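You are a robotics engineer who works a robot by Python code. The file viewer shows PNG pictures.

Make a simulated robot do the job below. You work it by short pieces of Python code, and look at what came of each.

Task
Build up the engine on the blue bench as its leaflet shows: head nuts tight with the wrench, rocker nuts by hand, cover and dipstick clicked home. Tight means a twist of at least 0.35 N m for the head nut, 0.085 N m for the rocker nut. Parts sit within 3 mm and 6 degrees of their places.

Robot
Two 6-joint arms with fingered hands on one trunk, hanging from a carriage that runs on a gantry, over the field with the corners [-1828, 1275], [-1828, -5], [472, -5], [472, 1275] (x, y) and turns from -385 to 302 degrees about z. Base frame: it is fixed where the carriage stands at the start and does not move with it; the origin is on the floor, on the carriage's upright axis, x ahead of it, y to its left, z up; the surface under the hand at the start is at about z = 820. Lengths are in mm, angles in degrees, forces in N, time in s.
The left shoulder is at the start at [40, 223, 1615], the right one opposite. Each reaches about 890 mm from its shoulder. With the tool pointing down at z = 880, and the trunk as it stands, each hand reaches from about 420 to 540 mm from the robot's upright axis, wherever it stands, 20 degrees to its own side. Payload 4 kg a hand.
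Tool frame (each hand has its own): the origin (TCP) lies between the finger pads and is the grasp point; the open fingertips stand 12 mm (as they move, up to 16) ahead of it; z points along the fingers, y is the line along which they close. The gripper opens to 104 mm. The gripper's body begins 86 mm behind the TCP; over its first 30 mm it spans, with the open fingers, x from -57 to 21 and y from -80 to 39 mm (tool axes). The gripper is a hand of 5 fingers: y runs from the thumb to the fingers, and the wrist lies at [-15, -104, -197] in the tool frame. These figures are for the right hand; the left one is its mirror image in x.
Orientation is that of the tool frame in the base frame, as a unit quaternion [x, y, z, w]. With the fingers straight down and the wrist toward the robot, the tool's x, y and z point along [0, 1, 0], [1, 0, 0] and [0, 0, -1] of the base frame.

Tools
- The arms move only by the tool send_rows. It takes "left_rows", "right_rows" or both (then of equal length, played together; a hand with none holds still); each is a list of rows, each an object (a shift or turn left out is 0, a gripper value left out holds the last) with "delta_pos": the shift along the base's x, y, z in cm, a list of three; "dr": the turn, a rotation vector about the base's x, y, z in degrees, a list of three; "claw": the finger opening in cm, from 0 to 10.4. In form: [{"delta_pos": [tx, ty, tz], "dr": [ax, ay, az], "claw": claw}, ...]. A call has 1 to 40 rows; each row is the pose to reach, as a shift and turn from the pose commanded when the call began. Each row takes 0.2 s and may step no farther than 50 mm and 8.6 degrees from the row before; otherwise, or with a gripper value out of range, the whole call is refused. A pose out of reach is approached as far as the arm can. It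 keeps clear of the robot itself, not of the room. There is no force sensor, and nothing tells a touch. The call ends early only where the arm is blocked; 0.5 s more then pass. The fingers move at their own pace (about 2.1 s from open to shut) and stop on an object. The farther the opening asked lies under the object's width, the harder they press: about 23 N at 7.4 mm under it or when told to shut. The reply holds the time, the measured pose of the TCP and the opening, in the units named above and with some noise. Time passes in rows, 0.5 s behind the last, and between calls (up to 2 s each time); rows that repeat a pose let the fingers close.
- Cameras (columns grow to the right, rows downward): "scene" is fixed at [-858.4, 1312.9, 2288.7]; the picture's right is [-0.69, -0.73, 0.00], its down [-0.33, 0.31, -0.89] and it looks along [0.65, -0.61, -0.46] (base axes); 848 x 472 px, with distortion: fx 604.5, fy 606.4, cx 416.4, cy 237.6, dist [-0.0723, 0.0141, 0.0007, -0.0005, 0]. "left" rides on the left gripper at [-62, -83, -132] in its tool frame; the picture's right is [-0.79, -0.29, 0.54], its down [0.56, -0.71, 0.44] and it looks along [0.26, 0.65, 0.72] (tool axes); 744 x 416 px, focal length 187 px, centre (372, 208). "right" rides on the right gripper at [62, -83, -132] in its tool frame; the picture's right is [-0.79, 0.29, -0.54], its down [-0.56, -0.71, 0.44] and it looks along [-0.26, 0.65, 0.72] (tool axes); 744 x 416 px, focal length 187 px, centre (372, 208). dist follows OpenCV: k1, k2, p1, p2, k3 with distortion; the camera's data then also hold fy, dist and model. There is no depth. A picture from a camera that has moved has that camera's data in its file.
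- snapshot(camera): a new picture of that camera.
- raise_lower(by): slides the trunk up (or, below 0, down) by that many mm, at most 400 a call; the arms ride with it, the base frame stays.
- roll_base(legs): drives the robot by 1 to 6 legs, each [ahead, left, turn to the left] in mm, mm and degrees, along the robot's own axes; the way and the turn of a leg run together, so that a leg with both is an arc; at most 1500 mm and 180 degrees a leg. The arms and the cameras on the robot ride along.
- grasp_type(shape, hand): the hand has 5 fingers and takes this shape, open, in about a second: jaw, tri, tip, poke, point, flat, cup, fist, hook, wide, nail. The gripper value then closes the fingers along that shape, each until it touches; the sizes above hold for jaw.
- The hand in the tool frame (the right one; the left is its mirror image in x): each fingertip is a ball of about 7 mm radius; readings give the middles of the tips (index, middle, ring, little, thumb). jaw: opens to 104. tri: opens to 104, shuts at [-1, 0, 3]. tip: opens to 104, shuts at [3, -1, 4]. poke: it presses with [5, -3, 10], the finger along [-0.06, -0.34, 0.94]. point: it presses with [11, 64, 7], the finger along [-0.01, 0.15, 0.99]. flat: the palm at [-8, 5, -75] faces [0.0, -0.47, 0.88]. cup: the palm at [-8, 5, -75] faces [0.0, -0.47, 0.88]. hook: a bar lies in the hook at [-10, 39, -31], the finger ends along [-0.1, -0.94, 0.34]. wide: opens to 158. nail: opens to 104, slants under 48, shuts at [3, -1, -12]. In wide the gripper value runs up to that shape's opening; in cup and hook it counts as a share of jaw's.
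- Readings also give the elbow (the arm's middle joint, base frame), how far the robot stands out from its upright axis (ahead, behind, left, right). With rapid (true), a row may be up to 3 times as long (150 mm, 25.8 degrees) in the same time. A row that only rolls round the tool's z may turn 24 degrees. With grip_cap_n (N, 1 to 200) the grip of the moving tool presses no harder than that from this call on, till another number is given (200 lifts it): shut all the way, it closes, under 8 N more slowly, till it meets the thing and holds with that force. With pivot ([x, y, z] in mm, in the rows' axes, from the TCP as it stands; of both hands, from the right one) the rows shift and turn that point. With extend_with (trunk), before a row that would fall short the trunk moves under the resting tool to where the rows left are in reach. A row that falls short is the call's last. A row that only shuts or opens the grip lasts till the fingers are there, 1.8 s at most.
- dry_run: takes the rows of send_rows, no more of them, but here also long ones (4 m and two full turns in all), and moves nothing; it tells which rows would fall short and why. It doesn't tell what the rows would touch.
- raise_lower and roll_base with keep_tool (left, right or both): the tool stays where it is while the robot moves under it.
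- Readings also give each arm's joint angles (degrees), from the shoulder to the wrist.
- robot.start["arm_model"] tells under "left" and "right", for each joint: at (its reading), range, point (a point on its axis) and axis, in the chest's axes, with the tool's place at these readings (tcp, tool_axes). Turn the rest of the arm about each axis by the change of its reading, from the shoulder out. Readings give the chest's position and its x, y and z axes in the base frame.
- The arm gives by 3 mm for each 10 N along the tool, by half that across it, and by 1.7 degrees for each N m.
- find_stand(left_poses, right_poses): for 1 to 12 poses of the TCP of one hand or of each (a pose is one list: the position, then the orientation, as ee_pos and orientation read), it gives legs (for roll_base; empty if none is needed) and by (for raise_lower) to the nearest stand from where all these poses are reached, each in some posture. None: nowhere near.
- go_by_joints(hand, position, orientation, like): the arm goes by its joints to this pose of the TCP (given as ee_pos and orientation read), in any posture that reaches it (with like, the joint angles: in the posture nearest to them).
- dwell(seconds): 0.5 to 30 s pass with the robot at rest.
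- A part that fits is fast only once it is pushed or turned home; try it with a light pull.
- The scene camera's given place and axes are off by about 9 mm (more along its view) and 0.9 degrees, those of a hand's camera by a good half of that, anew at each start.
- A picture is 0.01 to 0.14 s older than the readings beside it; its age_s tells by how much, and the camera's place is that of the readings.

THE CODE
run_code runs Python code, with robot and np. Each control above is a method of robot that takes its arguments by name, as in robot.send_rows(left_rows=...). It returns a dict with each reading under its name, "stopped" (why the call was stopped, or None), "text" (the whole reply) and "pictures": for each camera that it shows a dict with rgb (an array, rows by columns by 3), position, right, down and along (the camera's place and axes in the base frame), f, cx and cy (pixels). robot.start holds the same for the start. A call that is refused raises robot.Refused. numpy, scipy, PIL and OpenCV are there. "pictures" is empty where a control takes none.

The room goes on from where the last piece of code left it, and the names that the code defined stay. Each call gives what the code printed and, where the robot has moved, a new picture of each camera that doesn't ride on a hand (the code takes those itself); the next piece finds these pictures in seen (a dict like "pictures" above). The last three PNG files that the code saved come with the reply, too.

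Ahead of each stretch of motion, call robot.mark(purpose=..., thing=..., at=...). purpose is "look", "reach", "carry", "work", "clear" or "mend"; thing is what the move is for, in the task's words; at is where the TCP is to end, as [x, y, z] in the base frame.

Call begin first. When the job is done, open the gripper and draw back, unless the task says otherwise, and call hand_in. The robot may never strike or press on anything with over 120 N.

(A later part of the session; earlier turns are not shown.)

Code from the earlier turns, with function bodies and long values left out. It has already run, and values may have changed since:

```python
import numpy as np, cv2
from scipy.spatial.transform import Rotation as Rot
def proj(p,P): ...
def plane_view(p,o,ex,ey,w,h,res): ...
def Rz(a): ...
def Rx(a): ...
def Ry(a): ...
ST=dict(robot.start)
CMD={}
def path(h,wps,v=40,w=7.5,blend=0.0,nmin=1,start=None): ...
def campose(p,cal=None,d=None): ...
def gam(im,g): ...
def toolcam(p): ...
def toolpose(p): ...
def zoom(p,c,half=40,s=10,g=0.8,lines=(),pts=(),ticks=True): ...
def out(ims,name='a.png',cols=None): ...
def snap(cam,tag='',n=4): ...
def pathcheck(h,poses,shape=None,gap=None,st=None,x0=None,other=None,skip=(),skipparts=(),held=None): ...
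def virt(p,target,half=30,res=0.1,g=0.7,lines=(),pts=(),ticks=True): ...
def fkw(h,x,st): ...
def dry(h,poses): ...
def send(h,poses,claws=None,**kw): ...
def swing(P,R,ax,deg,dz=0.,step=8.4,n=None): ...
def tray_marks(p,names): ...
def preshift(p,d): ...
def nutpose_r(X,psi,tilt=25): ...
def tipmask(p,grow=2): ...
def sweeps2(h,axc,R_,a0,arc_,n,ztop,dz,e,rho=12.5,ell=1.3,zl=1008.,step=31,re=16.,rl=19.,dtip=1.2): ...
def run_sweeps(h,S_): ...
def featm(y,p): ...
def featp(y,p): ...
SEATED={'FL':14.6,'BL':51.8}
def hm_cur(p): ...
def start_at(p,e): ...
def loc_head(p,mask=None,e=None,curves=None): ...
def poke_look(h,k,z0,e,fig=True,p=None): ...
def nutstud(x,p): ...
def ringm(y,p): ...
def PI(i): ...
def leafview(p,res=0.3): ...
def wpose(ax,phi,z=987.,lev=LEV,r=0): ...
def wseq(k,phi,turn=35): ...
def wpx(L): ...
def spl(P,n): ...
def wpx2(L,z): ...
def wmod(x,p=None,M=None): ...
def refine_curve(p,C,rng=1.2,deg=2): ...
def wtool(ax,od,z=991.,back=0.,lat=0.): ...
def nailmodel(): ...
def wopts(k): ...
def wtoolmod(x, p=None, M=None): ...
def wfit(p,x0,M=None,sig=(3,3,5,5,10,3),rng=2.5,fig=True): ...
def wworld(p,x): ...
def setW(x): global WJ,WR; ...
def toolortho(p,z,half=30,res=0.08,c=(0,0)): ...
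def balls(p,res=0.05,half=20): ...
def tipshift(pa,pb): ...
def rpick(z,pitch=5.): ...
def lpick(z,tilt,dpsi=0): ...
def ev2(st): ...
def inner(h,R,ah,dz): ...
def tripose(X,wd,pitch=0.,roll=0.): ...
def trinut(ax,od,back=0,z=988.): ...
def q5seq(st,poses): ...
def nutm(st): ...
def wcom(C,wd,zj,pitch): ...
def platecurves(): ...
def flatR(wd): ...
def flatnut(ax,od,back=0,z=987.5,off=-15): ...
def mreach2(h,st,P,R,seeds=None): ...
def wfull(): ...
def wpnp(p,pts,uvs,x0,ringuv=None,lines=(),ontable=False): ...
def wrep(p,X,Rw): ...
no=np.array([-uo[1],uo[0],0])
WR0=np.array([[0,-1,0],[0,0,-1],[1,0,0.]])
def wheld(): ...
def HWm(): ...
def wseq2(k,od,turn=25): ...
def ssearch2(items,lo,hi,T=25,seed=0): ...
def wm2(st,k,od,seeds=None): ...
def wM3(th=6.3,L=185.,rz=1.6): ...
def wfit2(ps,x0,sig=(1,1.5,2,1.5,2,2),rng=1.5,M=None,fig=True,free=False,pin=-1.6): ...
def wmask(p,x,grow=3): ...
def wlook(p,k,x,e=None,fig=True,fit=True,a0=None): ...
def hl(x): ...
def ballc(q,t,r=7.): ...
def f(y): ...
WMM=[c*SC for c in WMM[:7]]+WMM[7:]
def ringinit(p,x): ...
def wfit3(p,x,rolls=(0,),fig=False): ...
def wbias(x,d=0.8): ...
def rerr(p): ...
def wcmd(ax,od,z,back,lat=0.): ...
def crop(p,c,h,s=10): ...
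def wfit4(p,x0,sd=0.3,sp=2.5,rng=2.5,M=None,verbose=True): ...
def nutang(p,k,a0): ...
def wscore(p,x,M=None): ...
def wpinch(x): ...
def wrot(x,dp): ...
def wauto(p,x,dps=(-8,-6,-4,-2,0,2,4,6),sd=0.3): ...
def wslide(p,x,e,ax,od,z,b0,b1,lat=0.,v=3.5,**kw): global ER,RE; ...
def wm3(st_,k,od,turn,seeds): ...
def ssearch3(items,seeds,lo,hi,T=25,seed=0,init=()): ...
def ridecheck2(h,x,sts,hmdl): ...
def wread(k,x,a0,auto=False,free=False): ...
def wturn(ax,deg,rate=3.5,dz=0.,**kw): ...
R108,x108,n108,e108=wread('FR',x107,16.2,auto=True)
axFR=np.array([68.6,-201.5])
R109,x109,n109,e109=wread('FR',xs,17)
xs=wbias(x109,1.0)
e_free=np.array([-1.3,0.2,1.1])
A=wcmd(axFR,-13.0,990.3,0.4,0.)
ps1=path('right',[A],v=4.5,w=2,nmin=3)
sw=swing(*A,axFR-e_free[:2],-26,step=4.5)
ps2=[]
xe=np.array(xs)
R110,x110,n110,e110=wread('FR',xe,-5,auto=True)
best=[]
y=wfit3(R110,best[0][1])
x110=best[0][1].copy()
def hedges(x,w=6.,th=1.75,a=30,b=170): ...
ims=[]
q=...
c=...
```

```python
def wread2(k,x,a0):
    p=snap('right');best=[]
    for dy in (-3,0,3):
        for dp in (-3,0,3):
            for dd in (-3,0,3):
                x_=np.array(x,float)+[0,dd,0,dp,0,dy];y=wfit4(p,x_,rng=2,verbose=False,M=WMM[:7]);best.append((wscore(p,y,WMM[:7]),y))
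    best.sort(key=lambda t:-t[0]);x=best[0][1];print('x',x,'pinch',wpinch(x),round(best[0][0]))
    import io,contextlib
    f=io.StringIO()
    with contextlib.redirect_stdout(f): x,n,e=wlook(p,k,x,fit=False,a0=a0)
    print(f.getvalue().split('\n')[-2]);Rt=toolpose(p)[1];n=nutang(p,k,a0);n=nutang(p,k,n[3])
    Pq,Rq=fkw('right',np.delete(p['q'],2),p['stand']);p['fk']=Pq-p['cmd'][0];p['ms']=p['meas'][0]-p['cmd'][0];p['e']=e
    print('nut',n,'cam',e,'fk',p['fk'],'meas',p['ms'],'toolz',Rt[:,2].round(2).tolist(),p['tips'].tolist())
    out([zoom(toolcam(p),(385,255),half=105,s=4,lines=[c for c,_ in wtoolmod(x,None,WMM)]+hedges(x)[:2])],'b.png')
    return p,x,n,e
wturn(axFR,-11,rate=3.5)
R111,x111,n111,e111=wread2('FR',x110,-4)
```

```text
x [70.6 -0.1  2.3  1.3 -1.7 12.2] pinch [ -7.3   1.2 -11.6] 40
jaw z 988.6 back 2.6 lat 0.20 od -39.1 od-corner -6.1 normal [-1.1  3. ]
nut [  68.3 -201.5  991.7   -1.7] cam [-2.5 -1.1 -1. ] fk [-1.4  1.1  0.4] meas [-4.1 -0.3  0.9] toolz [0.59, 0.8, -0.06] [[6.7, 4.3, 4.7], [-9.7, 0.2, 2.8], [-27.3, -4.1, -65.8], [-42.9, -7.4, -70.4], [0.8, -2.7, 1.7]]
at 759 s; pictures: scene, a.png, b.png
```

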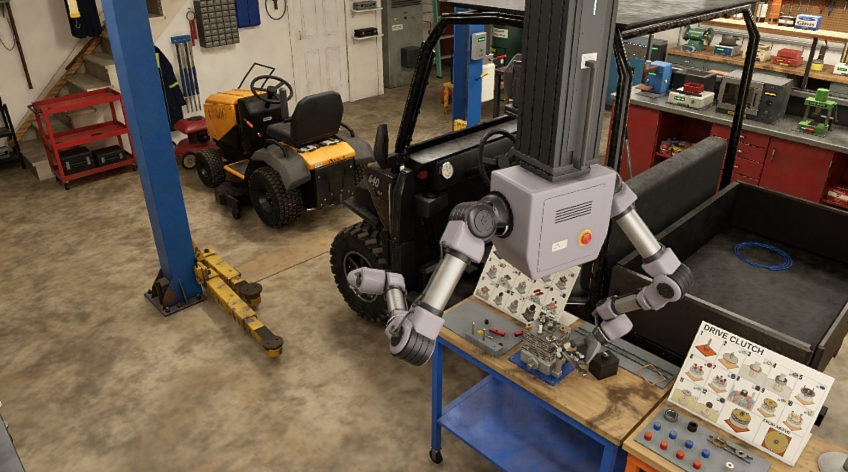

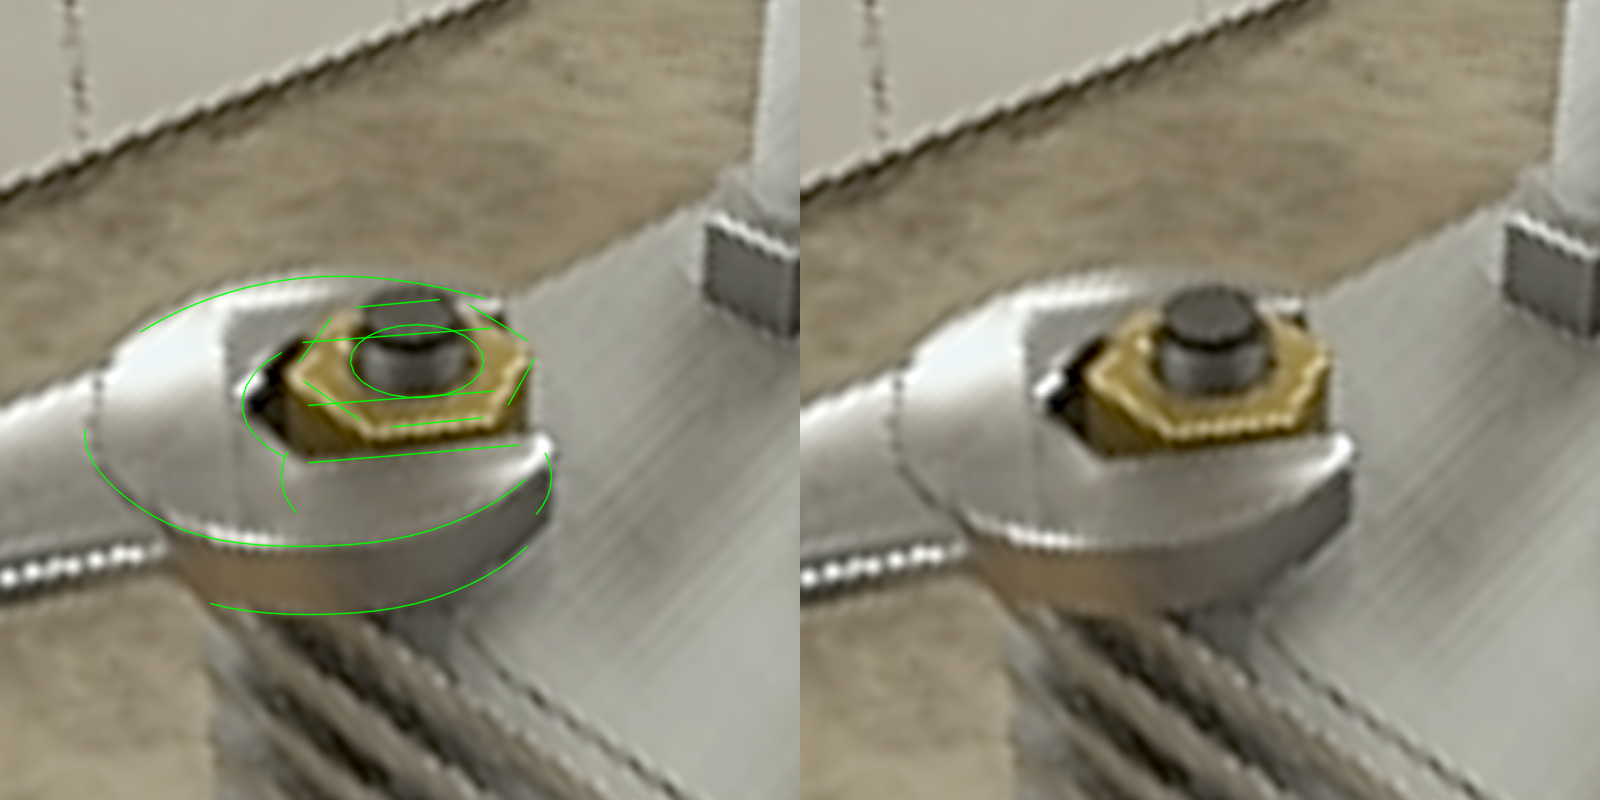

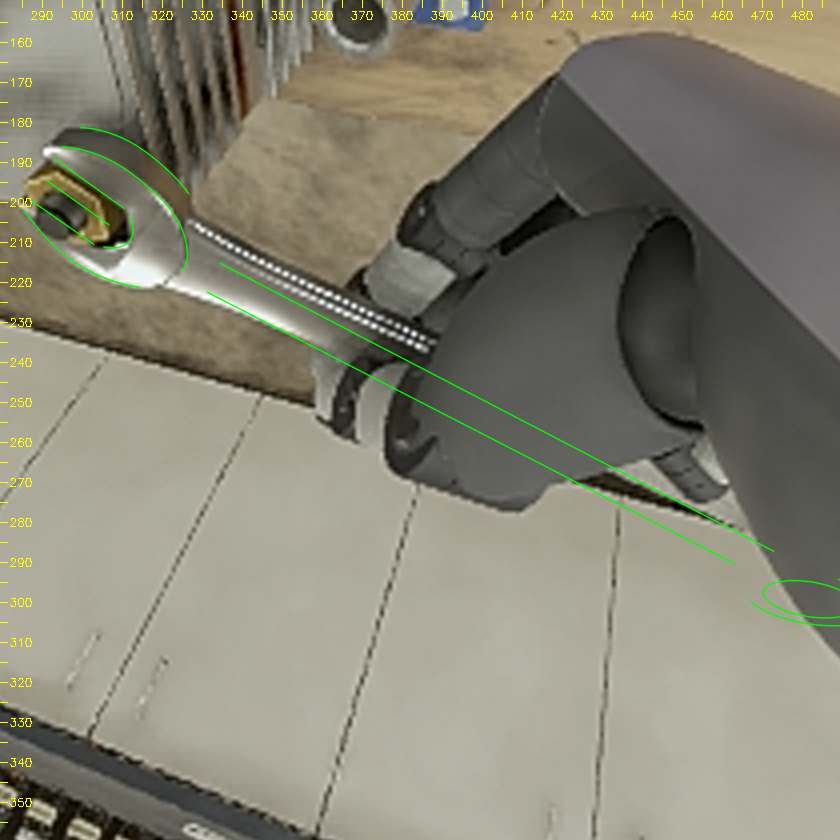

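```python
Sx=snap('scene',n=8);Lx=snap('left')
def wlines(p,x):
    Pt,Rt=toolpose(p);return [Pt+c@Rt.T for c,_ in wtoolmod(x,None,WMM)]+[Pt+c@Rt.T for c in hedges(x)[:2]]
t=np.array([0,-170,985.])
print(proj(Sx,t),proj(Lx,t))
out([virt(Sx,t,half=130,res=0.35,lines=wlines(R111,x111)),virt(Sx,t,half=130,res=0.35)],'a.png')
out([virt(Lx,t,half=130,res=0.35,lines=wlines(R111,x111)),virt(Lx,t,half=130,res=0.35)],'b.png')
out([crop(R110,(385,255),(105,80),4),crop(R111,(385,255),(105,80),4)],'c.png')
```

```text
[[559.4 358.7]] [[-1050.    115.7]]
at 759 s; pictures: a.png, b.png, c.png
```

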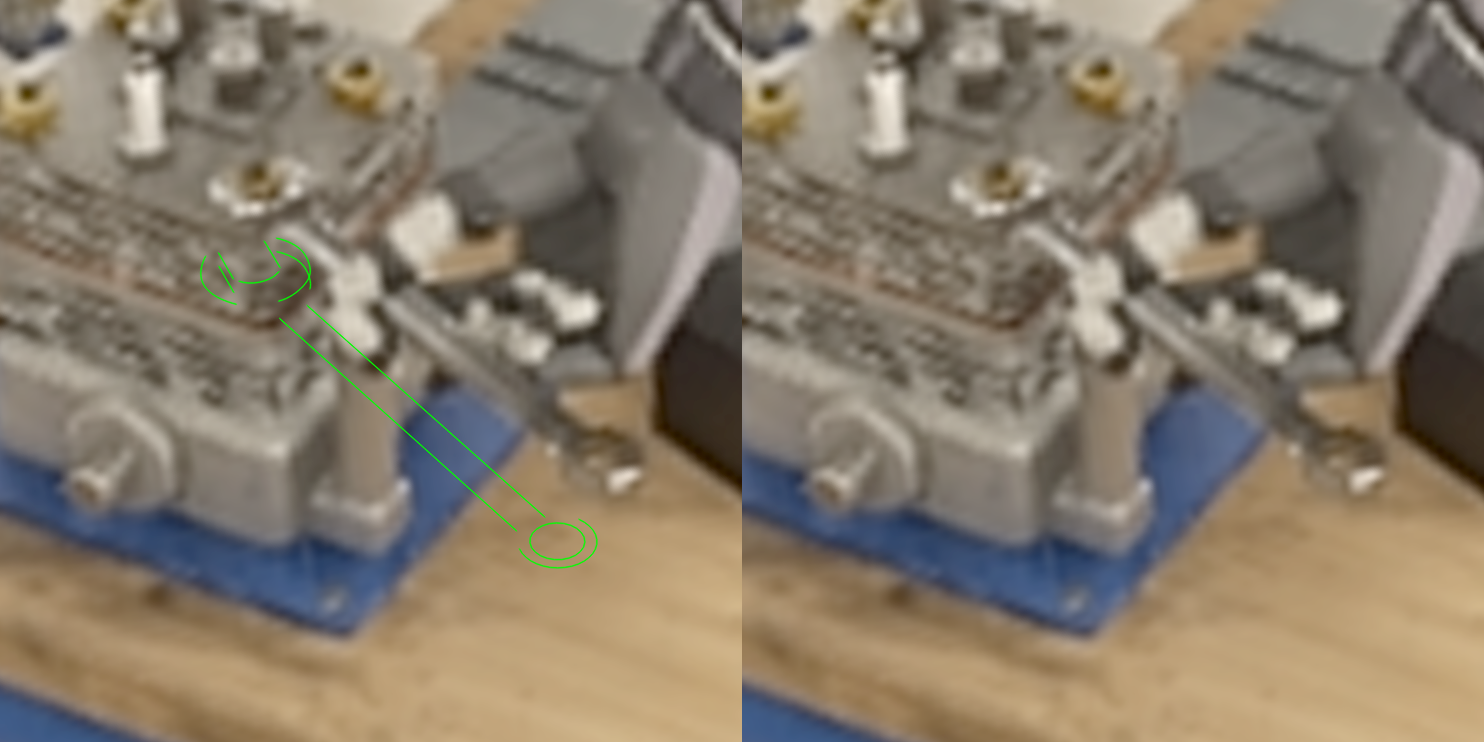

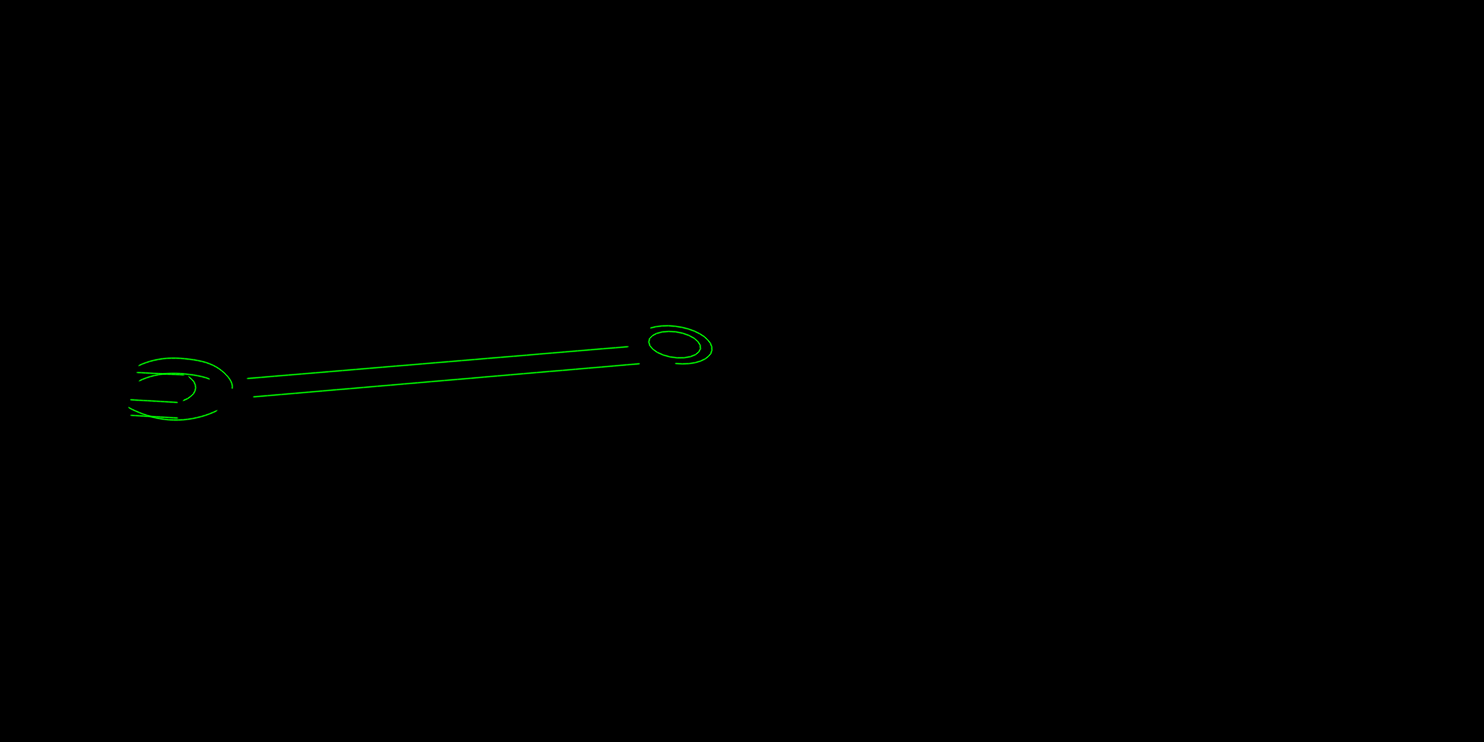

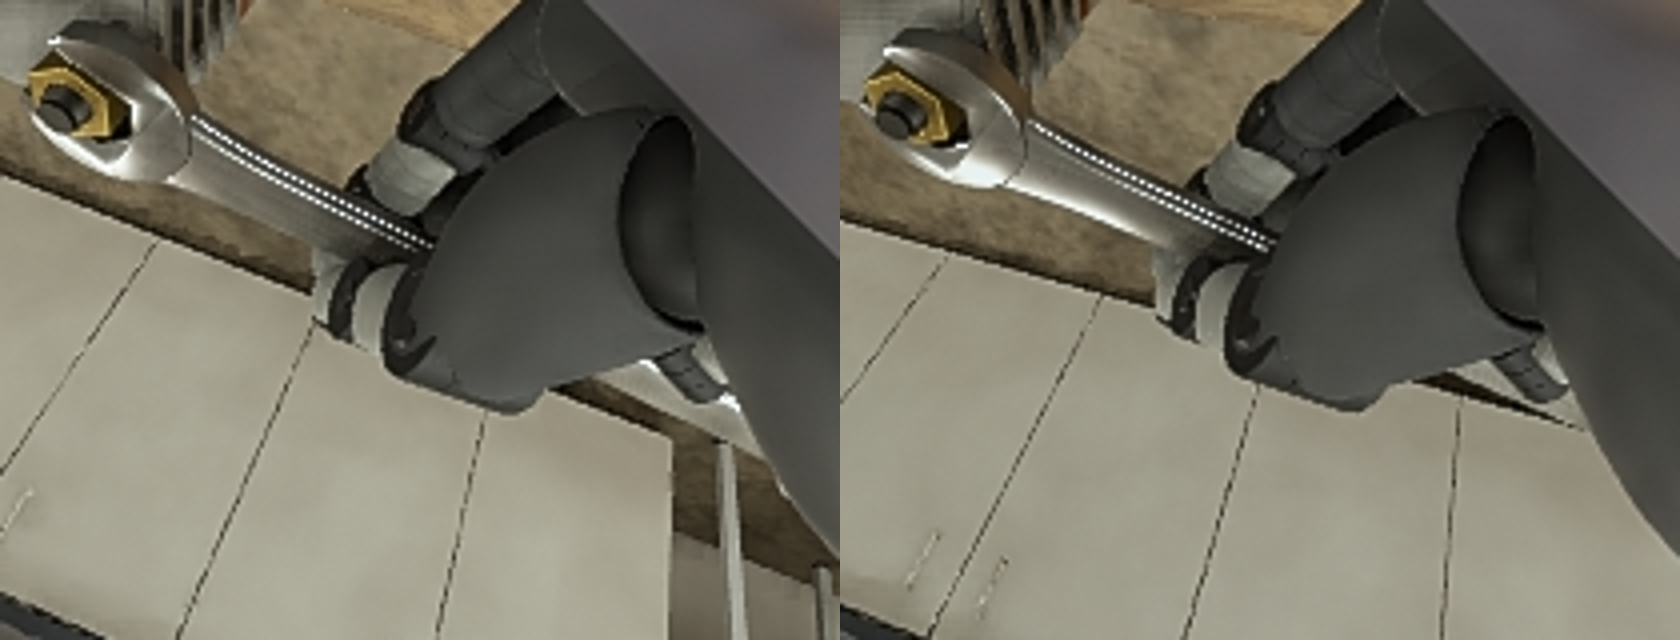

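```python
wturn(axFR,-6,rate=3)
x111b=np.r_[70.6,0.3,2.0,1.4,-2,15.5]
R112,x112,n112,e112=wread2('FR',x111b,-6)
```

```text
x [70.9 -0.2  2.4  2.7 -1.9 13.5] pinch [ -6.6  -0.8 -13.3] 43
jaw z 987.5 back 0.1 lat 3.54 od -44.0 od-corner -8.0 normal [0.2 2.3]
nut [  69.3 -201.7  992.     0.8] cam [ 0.8  0.2 -2.5] fk [-2.8  0.3  0.2] meas [-4.  -2.1  1.8] toolz [0.68, 0.74, -0.05] [[6.7, 4.3, 4.7], [-9.7, 0.2, 2.8], [-27.3, -4.1, -65.8], [-42.9, -7.4, -70.4], [0.8, -2.7, 1.7]]
at 760 s; pictures: scene, a.png, b.png
```

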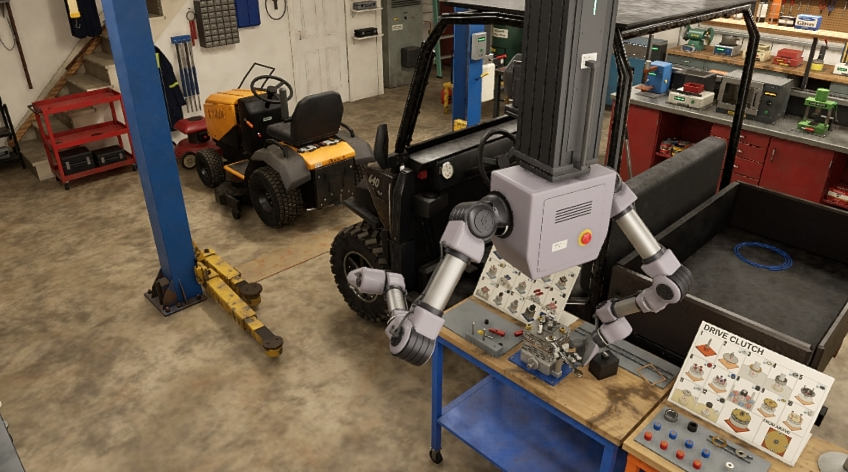

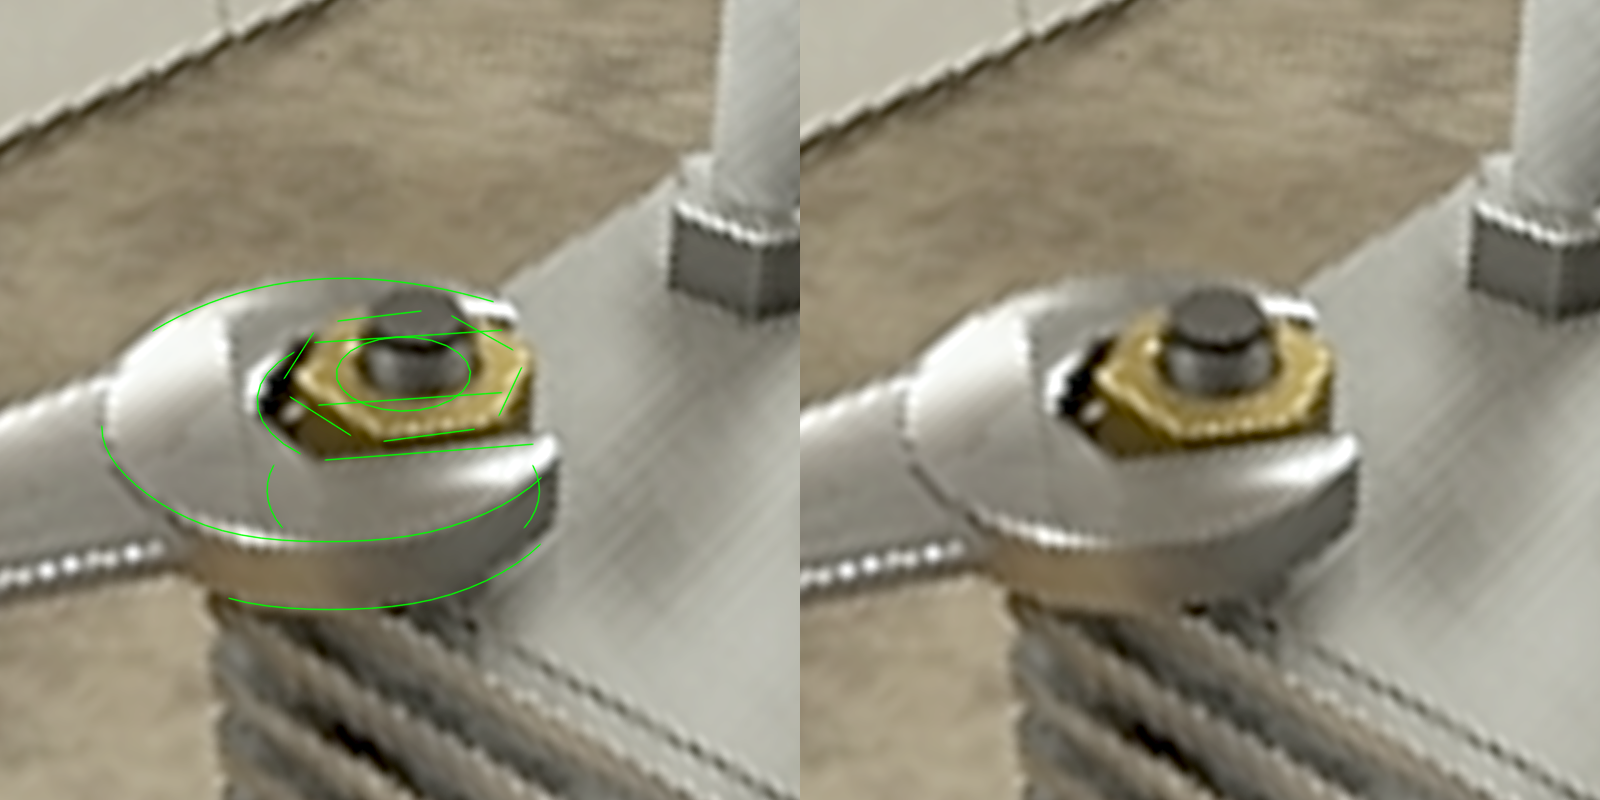

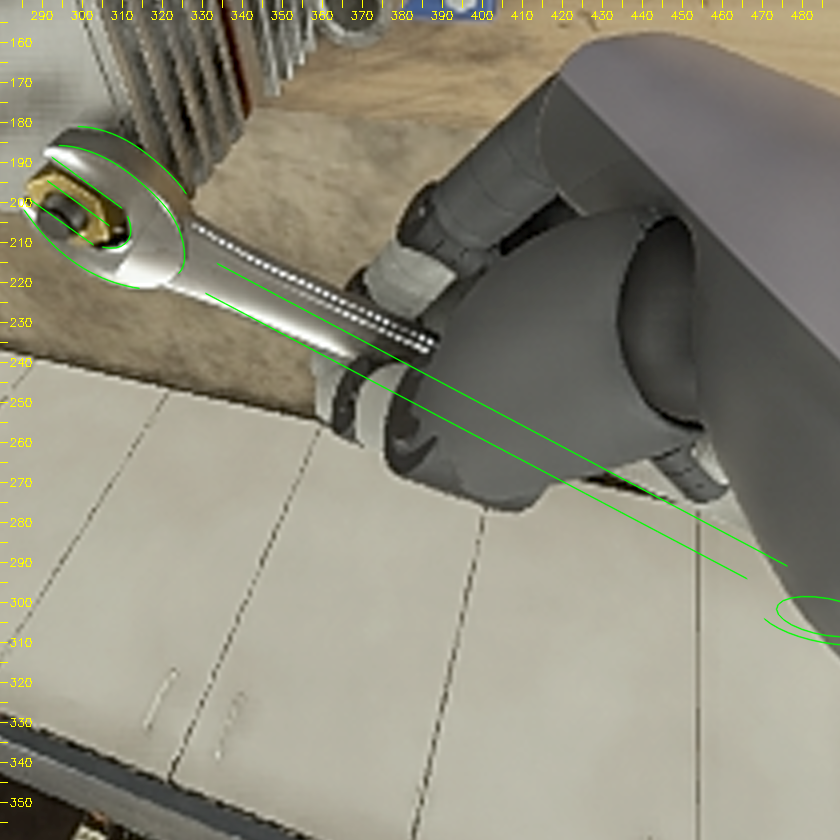

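```python
def reloc(p,x,e0s):
    import io,contextlib;res=[]
    for e0 in e0s:
        p['d']=np.zeros(6);P_,R_=campose(p);p['position']=P_;p['right'],p['down'],p['along']=R_.T
        f=io.StringIO()
        with contextlib.redirect_stdout(f): Pt,Rt=loc_head(p,mask=wmask(p,x),e=np.array(e0,float))
        l=f.getvalue().split('\n')[0];print(e0,(Pt-p['cmd'][0]).round(1),l[l.find('n '):])
for p,x in ((R110,x110),(R111,x111b),(R112,x111b)):
    reloc(p,x,[(-1.5,0,1),(-3,-2,0.5),(-4,-3,1)]);print(nutang(p,'FR',-4))
out([virt(R112,(95,-215,990),half=55,res=0.12,lines=[c for c,_ in hm_cur(R112)])],'a.png')
out([gam(plane_view(p,[48.5,-181.4,991.5],[1,0,0],[0,-1,0],40,40,0.08),0.8) for p in (R108,R110,R112)],'b.png')
```

```text
(-1.5, 0, 1) [-2.2  0.2  1.1] n 196 / 292 med 0.22
(-3, -2, 0.5) [-2.2  0.1  1.1] n 194 / 292 med 0.22
(-4, -3, 1) [-6.2 -2.9  2.3] n 173 / 303 med 0.29
[  68.2 -200.8  992.    -2.5]
(-1.5, 0, 1) [-2.4 -1.  -1.2] n 187 / 306 med 0.26
(-3, -2, 0.5) [-3.7 -2.   0.9] n 226 / 312 med 0.24
(-4, -3, 1) [-3.7 -2.   0.7] n 227 / 313 med 0.23
[  68.3 -201.4  991.8   -3. ]
(-1.5, 0, 1) [ 0.8  0.3 -2.5] n 178 / 310 med 0.22
(-3, -2, 0.5) [-4.9 -2.7  1.3] n 216 / 313 med 0.27
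(-4, -3, 1) [-5.  -2.8  1.3] n 223 / 313 med 0.27
[  68.1 -201.3  991.7   -8.3]
at 760 s; pictures: a.png, b.png
```

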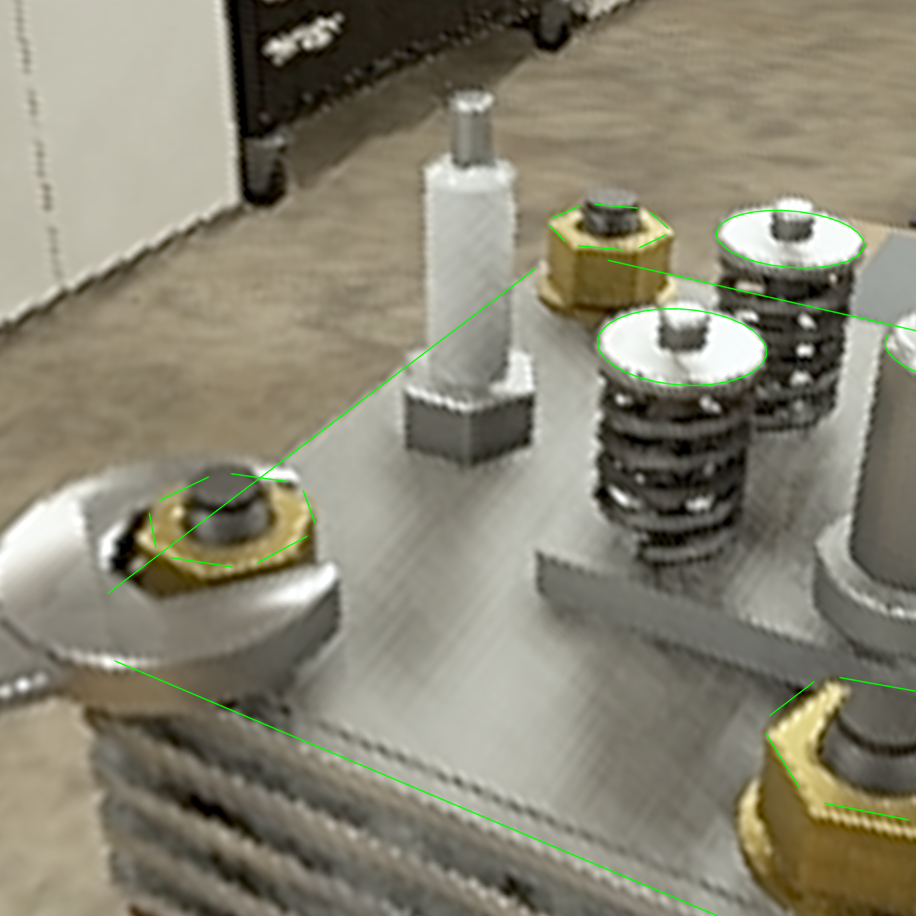

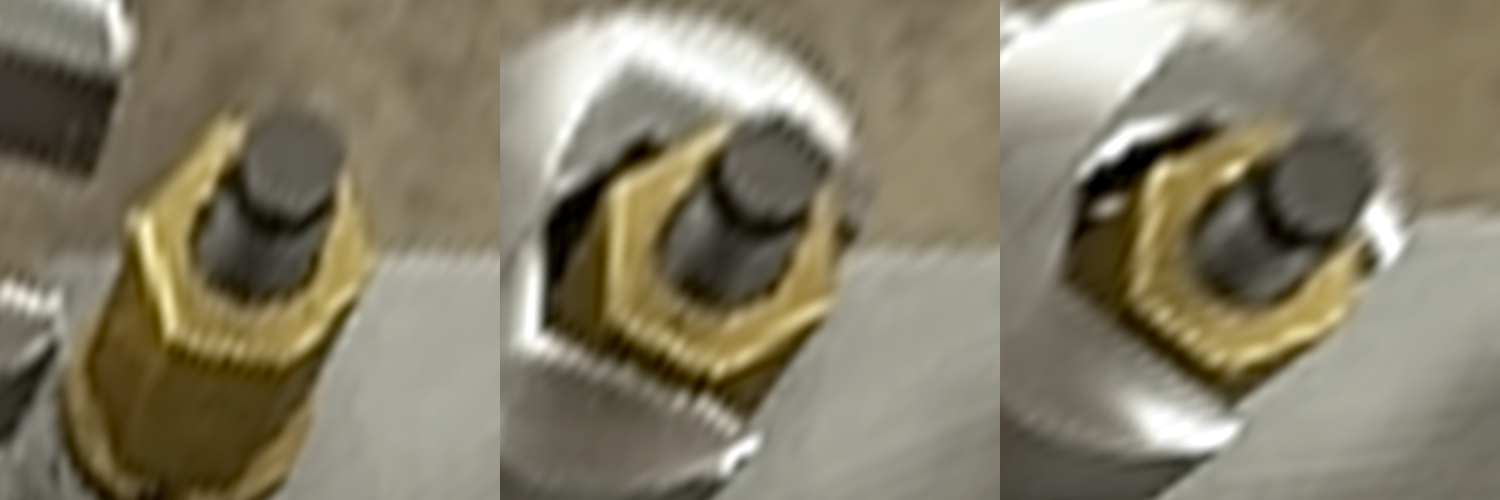

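```python
SEATED['FR']=53.
e_free=np.array([-2.4,0.1,1.1]);axFR=np.array([68.3,-201.4])
P0,R0=CMD['right'];hd=Rz(154)@[1,0,0]
Pa,Ra=swing(P0,R0,axFR-e_free[:2],1.6)[-1]
ps=[(Pa,Ra),(Pa+3.5*hd,Ra),(Pa+7.5*hd+[0,0,1],Ra),(Pa+7.5*hd+[0,0,2],Ra)]
robot.mark(purpose='mend',thing='wrench: regrip the handle that slid behind the fingertips',at=[float(v) for v in ps[-1][0]])
r=send('right',ps+[ps[-1]],[0,0,0,8,8],grip_cap_n=5)
ER=np.array([-3.3,-1,1.1]);R113,x113,n113,e113=wread2('FR',x111b+[7,0,1.5,0,0,0],-7)
```

```text
x [77.6  2.2  4.5  2.6 -2.2 15.5] pinch [  0.7   1.6 -13.9] 41
jaw z 990.2 back 2.2 lat -1.28 od -40.9 od-corner -6.6 normal [0.5 1.9]
nut [  68.3 -201.5  991.8   -9.7] cam [-3.4 -1.5  0.9] fk [-2.   1.2  0.1] meas [-2.2  0.8  0.9] toolz [0.66, 0.75, -0.06] [[6.2, 7.8, 4.0], [-10.1, 2.4, 3.0], [-26.5, -3.0, -66.3], [-42.9, -7.4, -70.4], [1.3, -5.5, 2.1]]
at 762 s; pictures: scene, a.png, b.png
```

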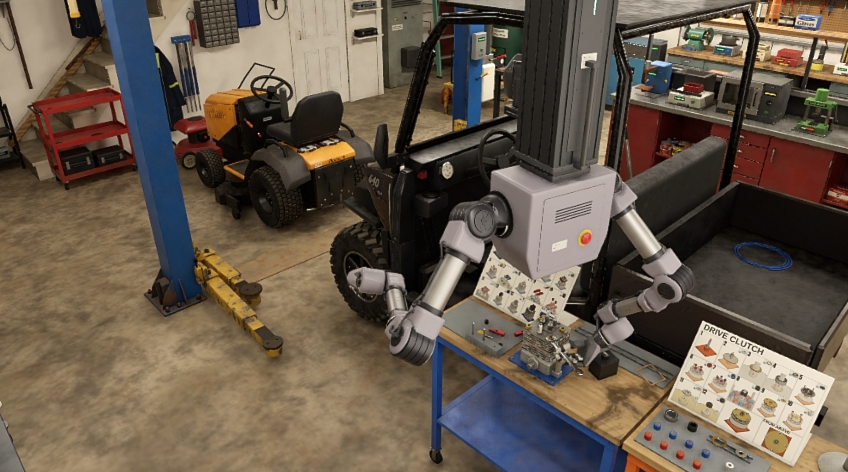

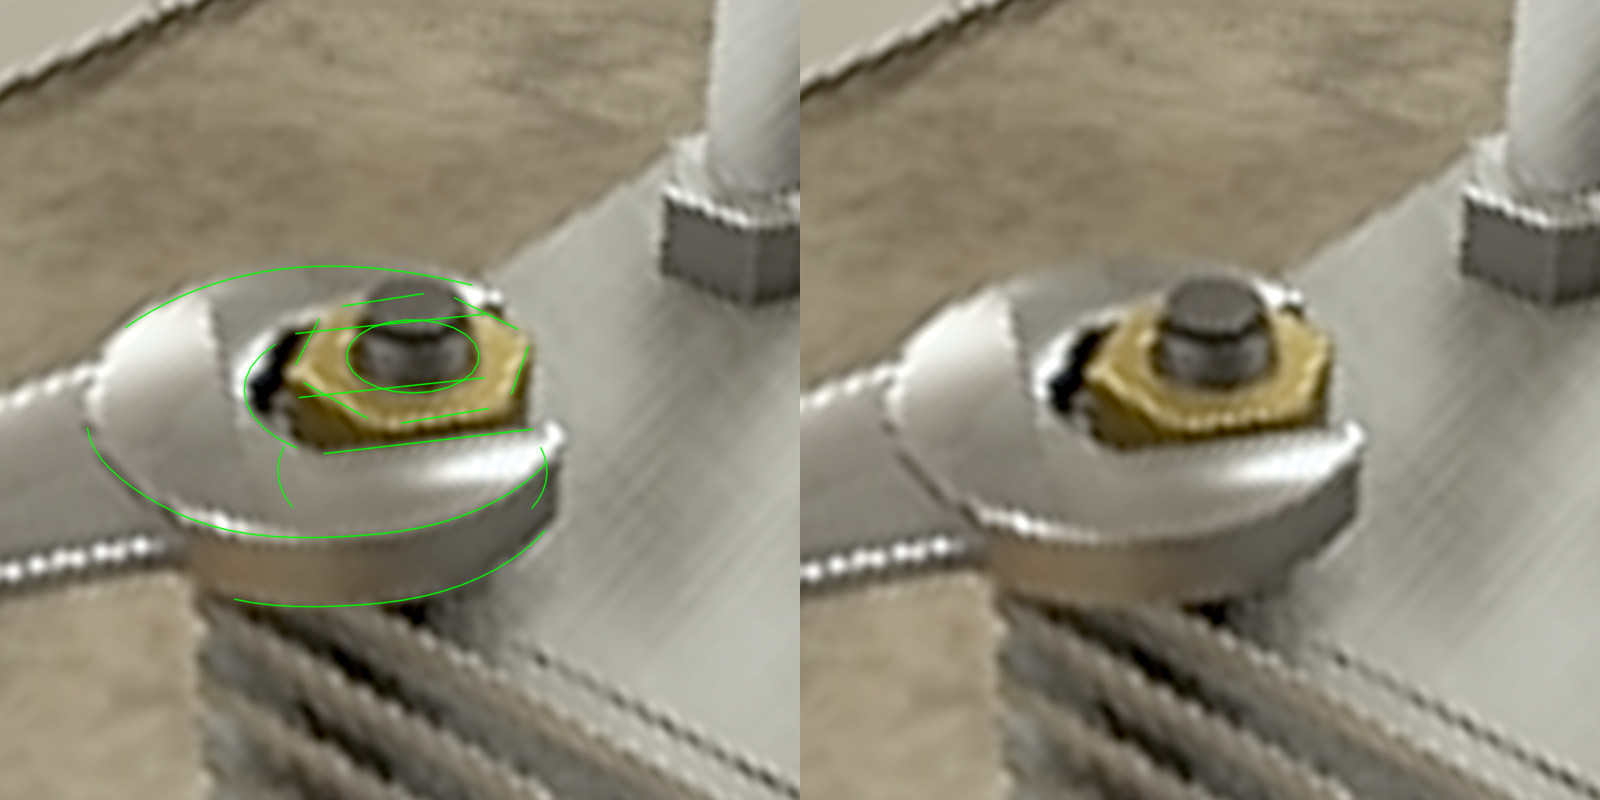

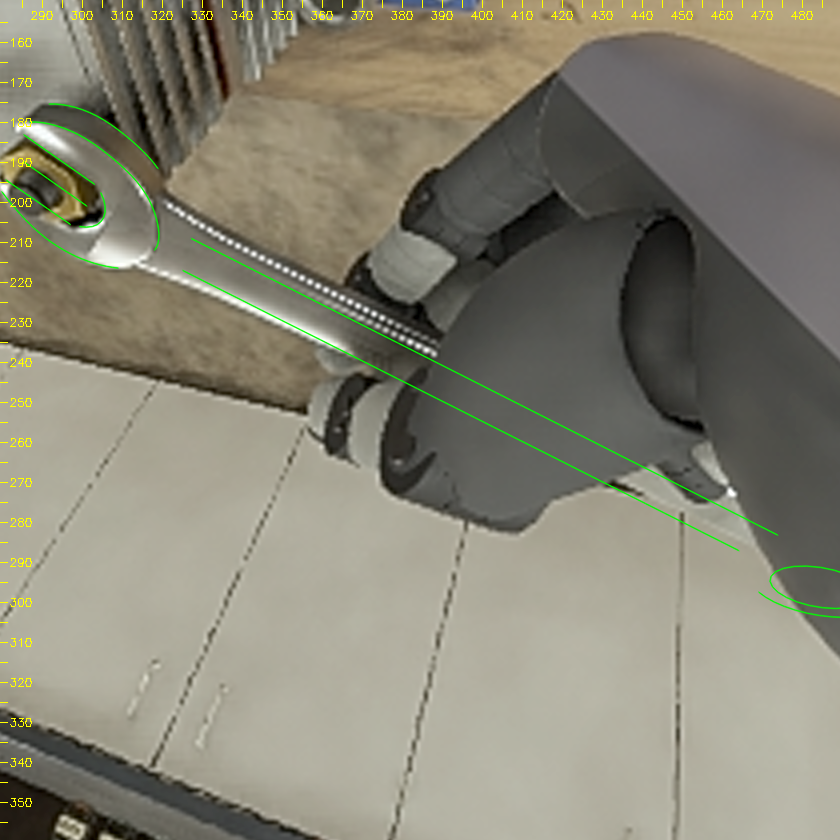

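```python
print(ST['right_finger_gap'])
P0,R0=CMD['right']
ps=[(P0+[0,0,1],R0),(P0+[0,0,2],R0)];ps+=swing(*ps[-1],axFR-e_free[:2],14,step=3.5)
r=send('right',ps,[18]*len(ps))
ER=np.array([-1.8,0.4,1.1]);R114,x114,n114,e114=wread2('FR',x113+[0,2,0,0,0,-5],-8);print(ST['right_finger_gap'])
```

```text
1.5
x [77.3  5.5  5.7  1.3  0.4  9. ] pinch [-1.2  6.9 -4. ] 44
jaw z 988.7 back 2.6 lat 0.92 od -33.4 od-corner 4.0 normal [-0.6  3.9]
nut [  68.5 -201.4  991.8   -7.3] cam [-2.4 -0.3  1.2] fk [-1.6  2.3  0.6] meas [-3.3  1.3 -0. ] toolz [0.46, 0.89, -0.05] [[6.9, 17.0, 4.2], [-10.1, 16.8, 4.0], [-25.6, -7.0, -55.0], [-41.9, -8.7, -61.5], [-1.1, -16.5, 3.1]]
19.1
at 764 s; pictures: scene, a.png, b.png
```

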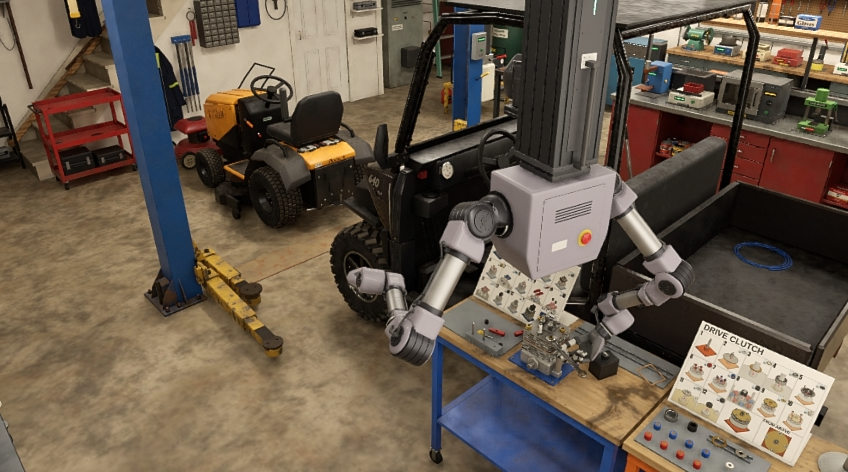

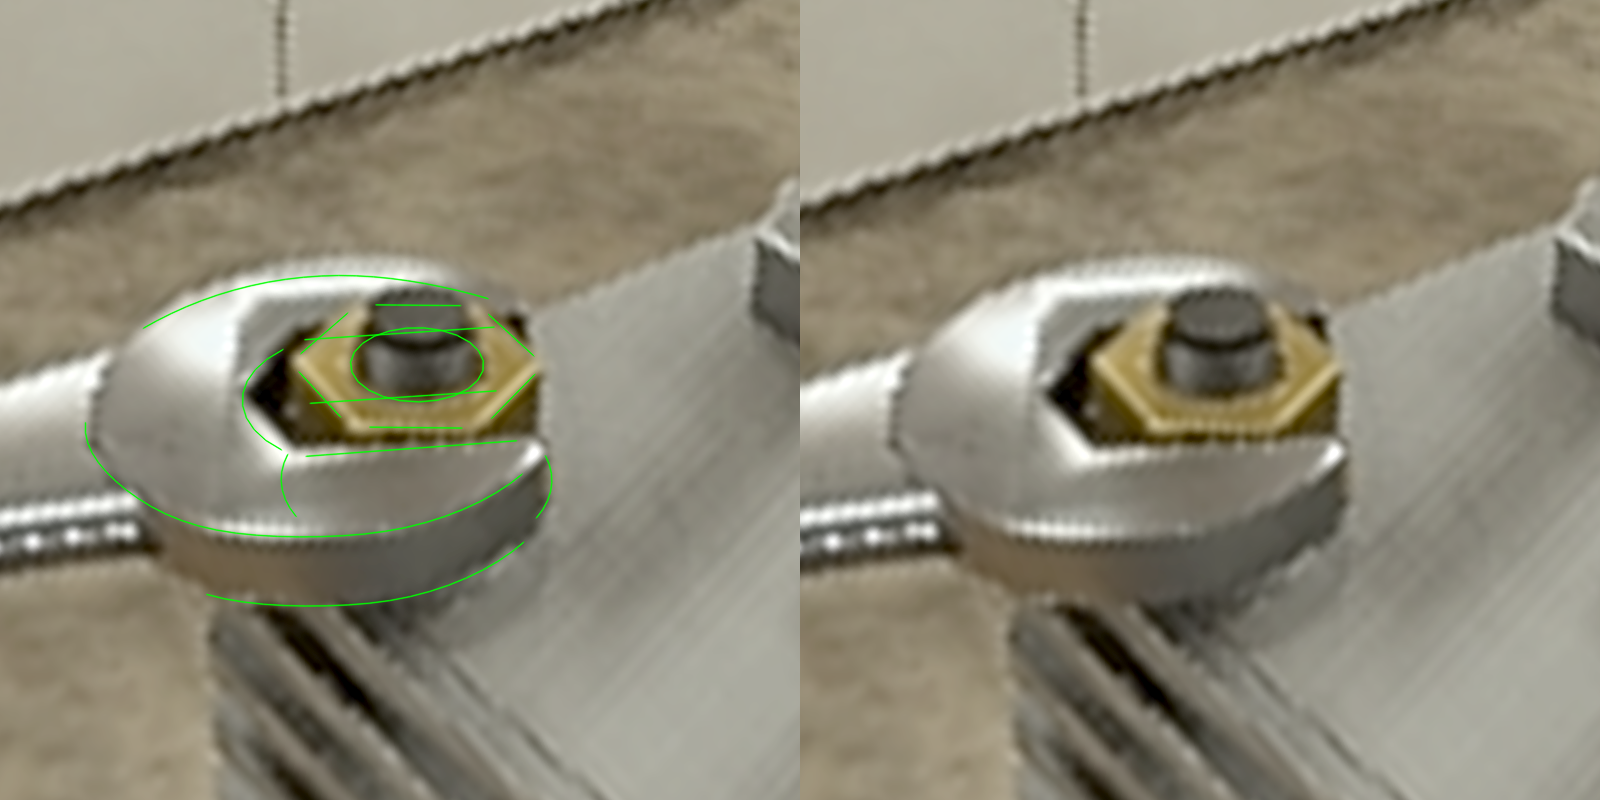

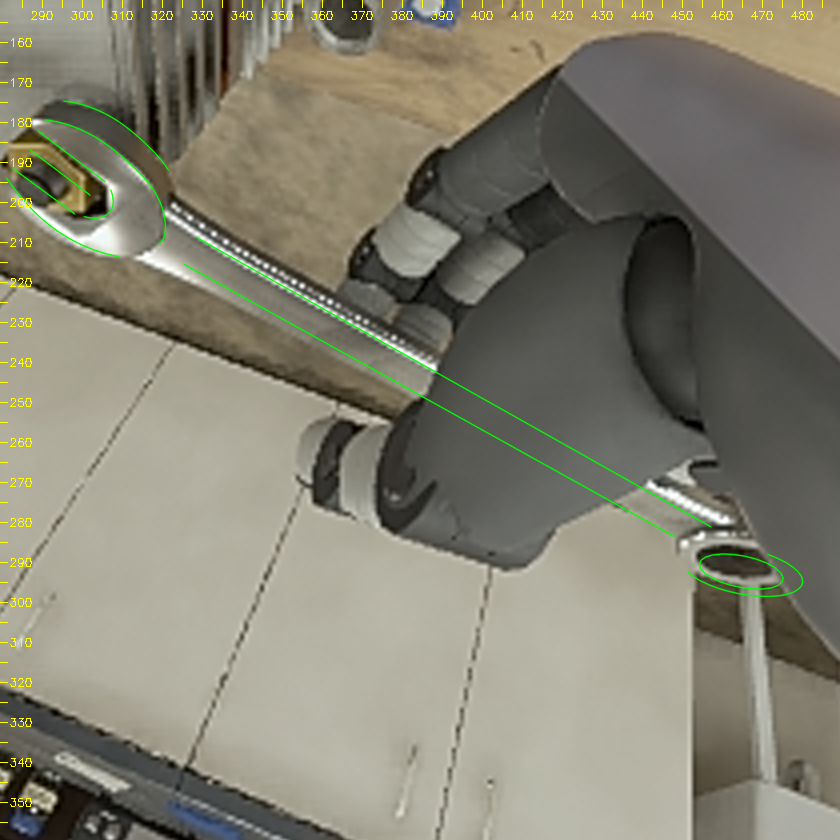

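```python
y=ringinit(R114,wbias(x114,-1.1));y=wfit4(R114,y,rng=1.5);x114=y;print(y,wpinch(y),wfit3(R114,y))
X,Rw=wworld(R114,y);print(X,(X-np.r_[axFR,X[2]])@(Rw@no))
out([zoom(toolcam(R114),(385,255),half=105,s=4,lines=[c for c,_ in wtoolmod(y,None,WMM)]+hedges(y)[:2])],'b.png')
```

```text
fit [-0.22  0.    0.17  0.32  1.06  8.27] sd [0.1  0.05 0.29 0.06 0.22 0.11] med [0.2]
fit [77.43  6.36  6.96  0.7   0.1   8.94] sd [0.1  0.49 0.73 0.16 0.33 0.26] med [0.17]
pinch point [-1.1  8.6 -2.7]
tips [[5.6, -9.0, -8.4], [8.0, 7.8, -8.4], [5.7, -0.5, 25.0]]
[77.5  5.   4.9  0.3  1.1  8.3] [-1.1  7.8 -3.8] [77.4  6.4  7.   0.7  0.1  8.9]
[  66.6 -199.9  989.2] 0.29223044669436987
at 764 s; pictures: b.png
```

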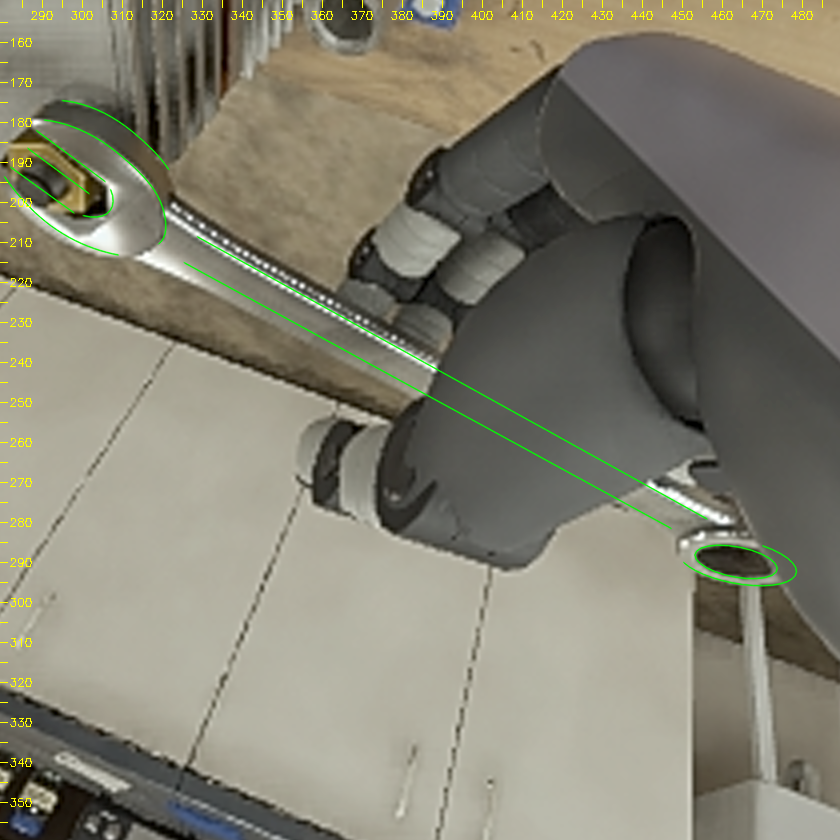

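```python
P0,R0=CMD['right']
ps=swing(P0,R0,axFR-e_free[:2],5.4,step=2.7);Pa,Ra=ps[-1];n0=len(ps)
ps+=[(Pa-[0,0,d],Ra) for d in (0.3,1,2,3,4,4)]
r=send('right',ps,[18]*n0+[0]*6,grip_cap_n=5)
print(ST['right_finger_gap'],ST['right_fingertips'])
R115,x115,n115,e115=wread('FR',np.r_[77.8,1.5,4.8,5,0,3],-8,auto=True)
out([zoom(toolcam(R115),(385,255),half=105,s=4,lines=[c for c,_ in wtoolmod(x115,None,WMM)]+hedges(x115)[:2])],'b.png')
```

```text
5.4 [[7.3, 15.1, 2.9], [-9.6, 14.4, 5.0], [-26.9, -4.4, -63.4], [-43.4, -8.4, -68.7], [0.4, -2.0, 2.0]]
scores [35. 30. 31. 33. 33. 27. 25. 22.] x [78.9 -8.9  4.4 -3.6 -0.3  2.8] pinch [ 0.2 -0.9  3.3]
x [78.7 -8.9  4.4 -3.6 -0.2  2.7] pinch [ 0.  -0.8  3.4] free depth -0.0
jaw z 998.3 back 1.9 lat 1.05 od -34.0 od-corner 4.0 normal [-6.6  5.3]
nut [  68.3 -201.8  991.7   -3.9] cam [-1.4 -0.2 -1. ] fk [-1.7  2.1 -0.2] meas [-2.5  1.   0.7] toolz [0.37, 0.93, -0.05]
at 768 s; pictures: scene, a.png, b.png
```

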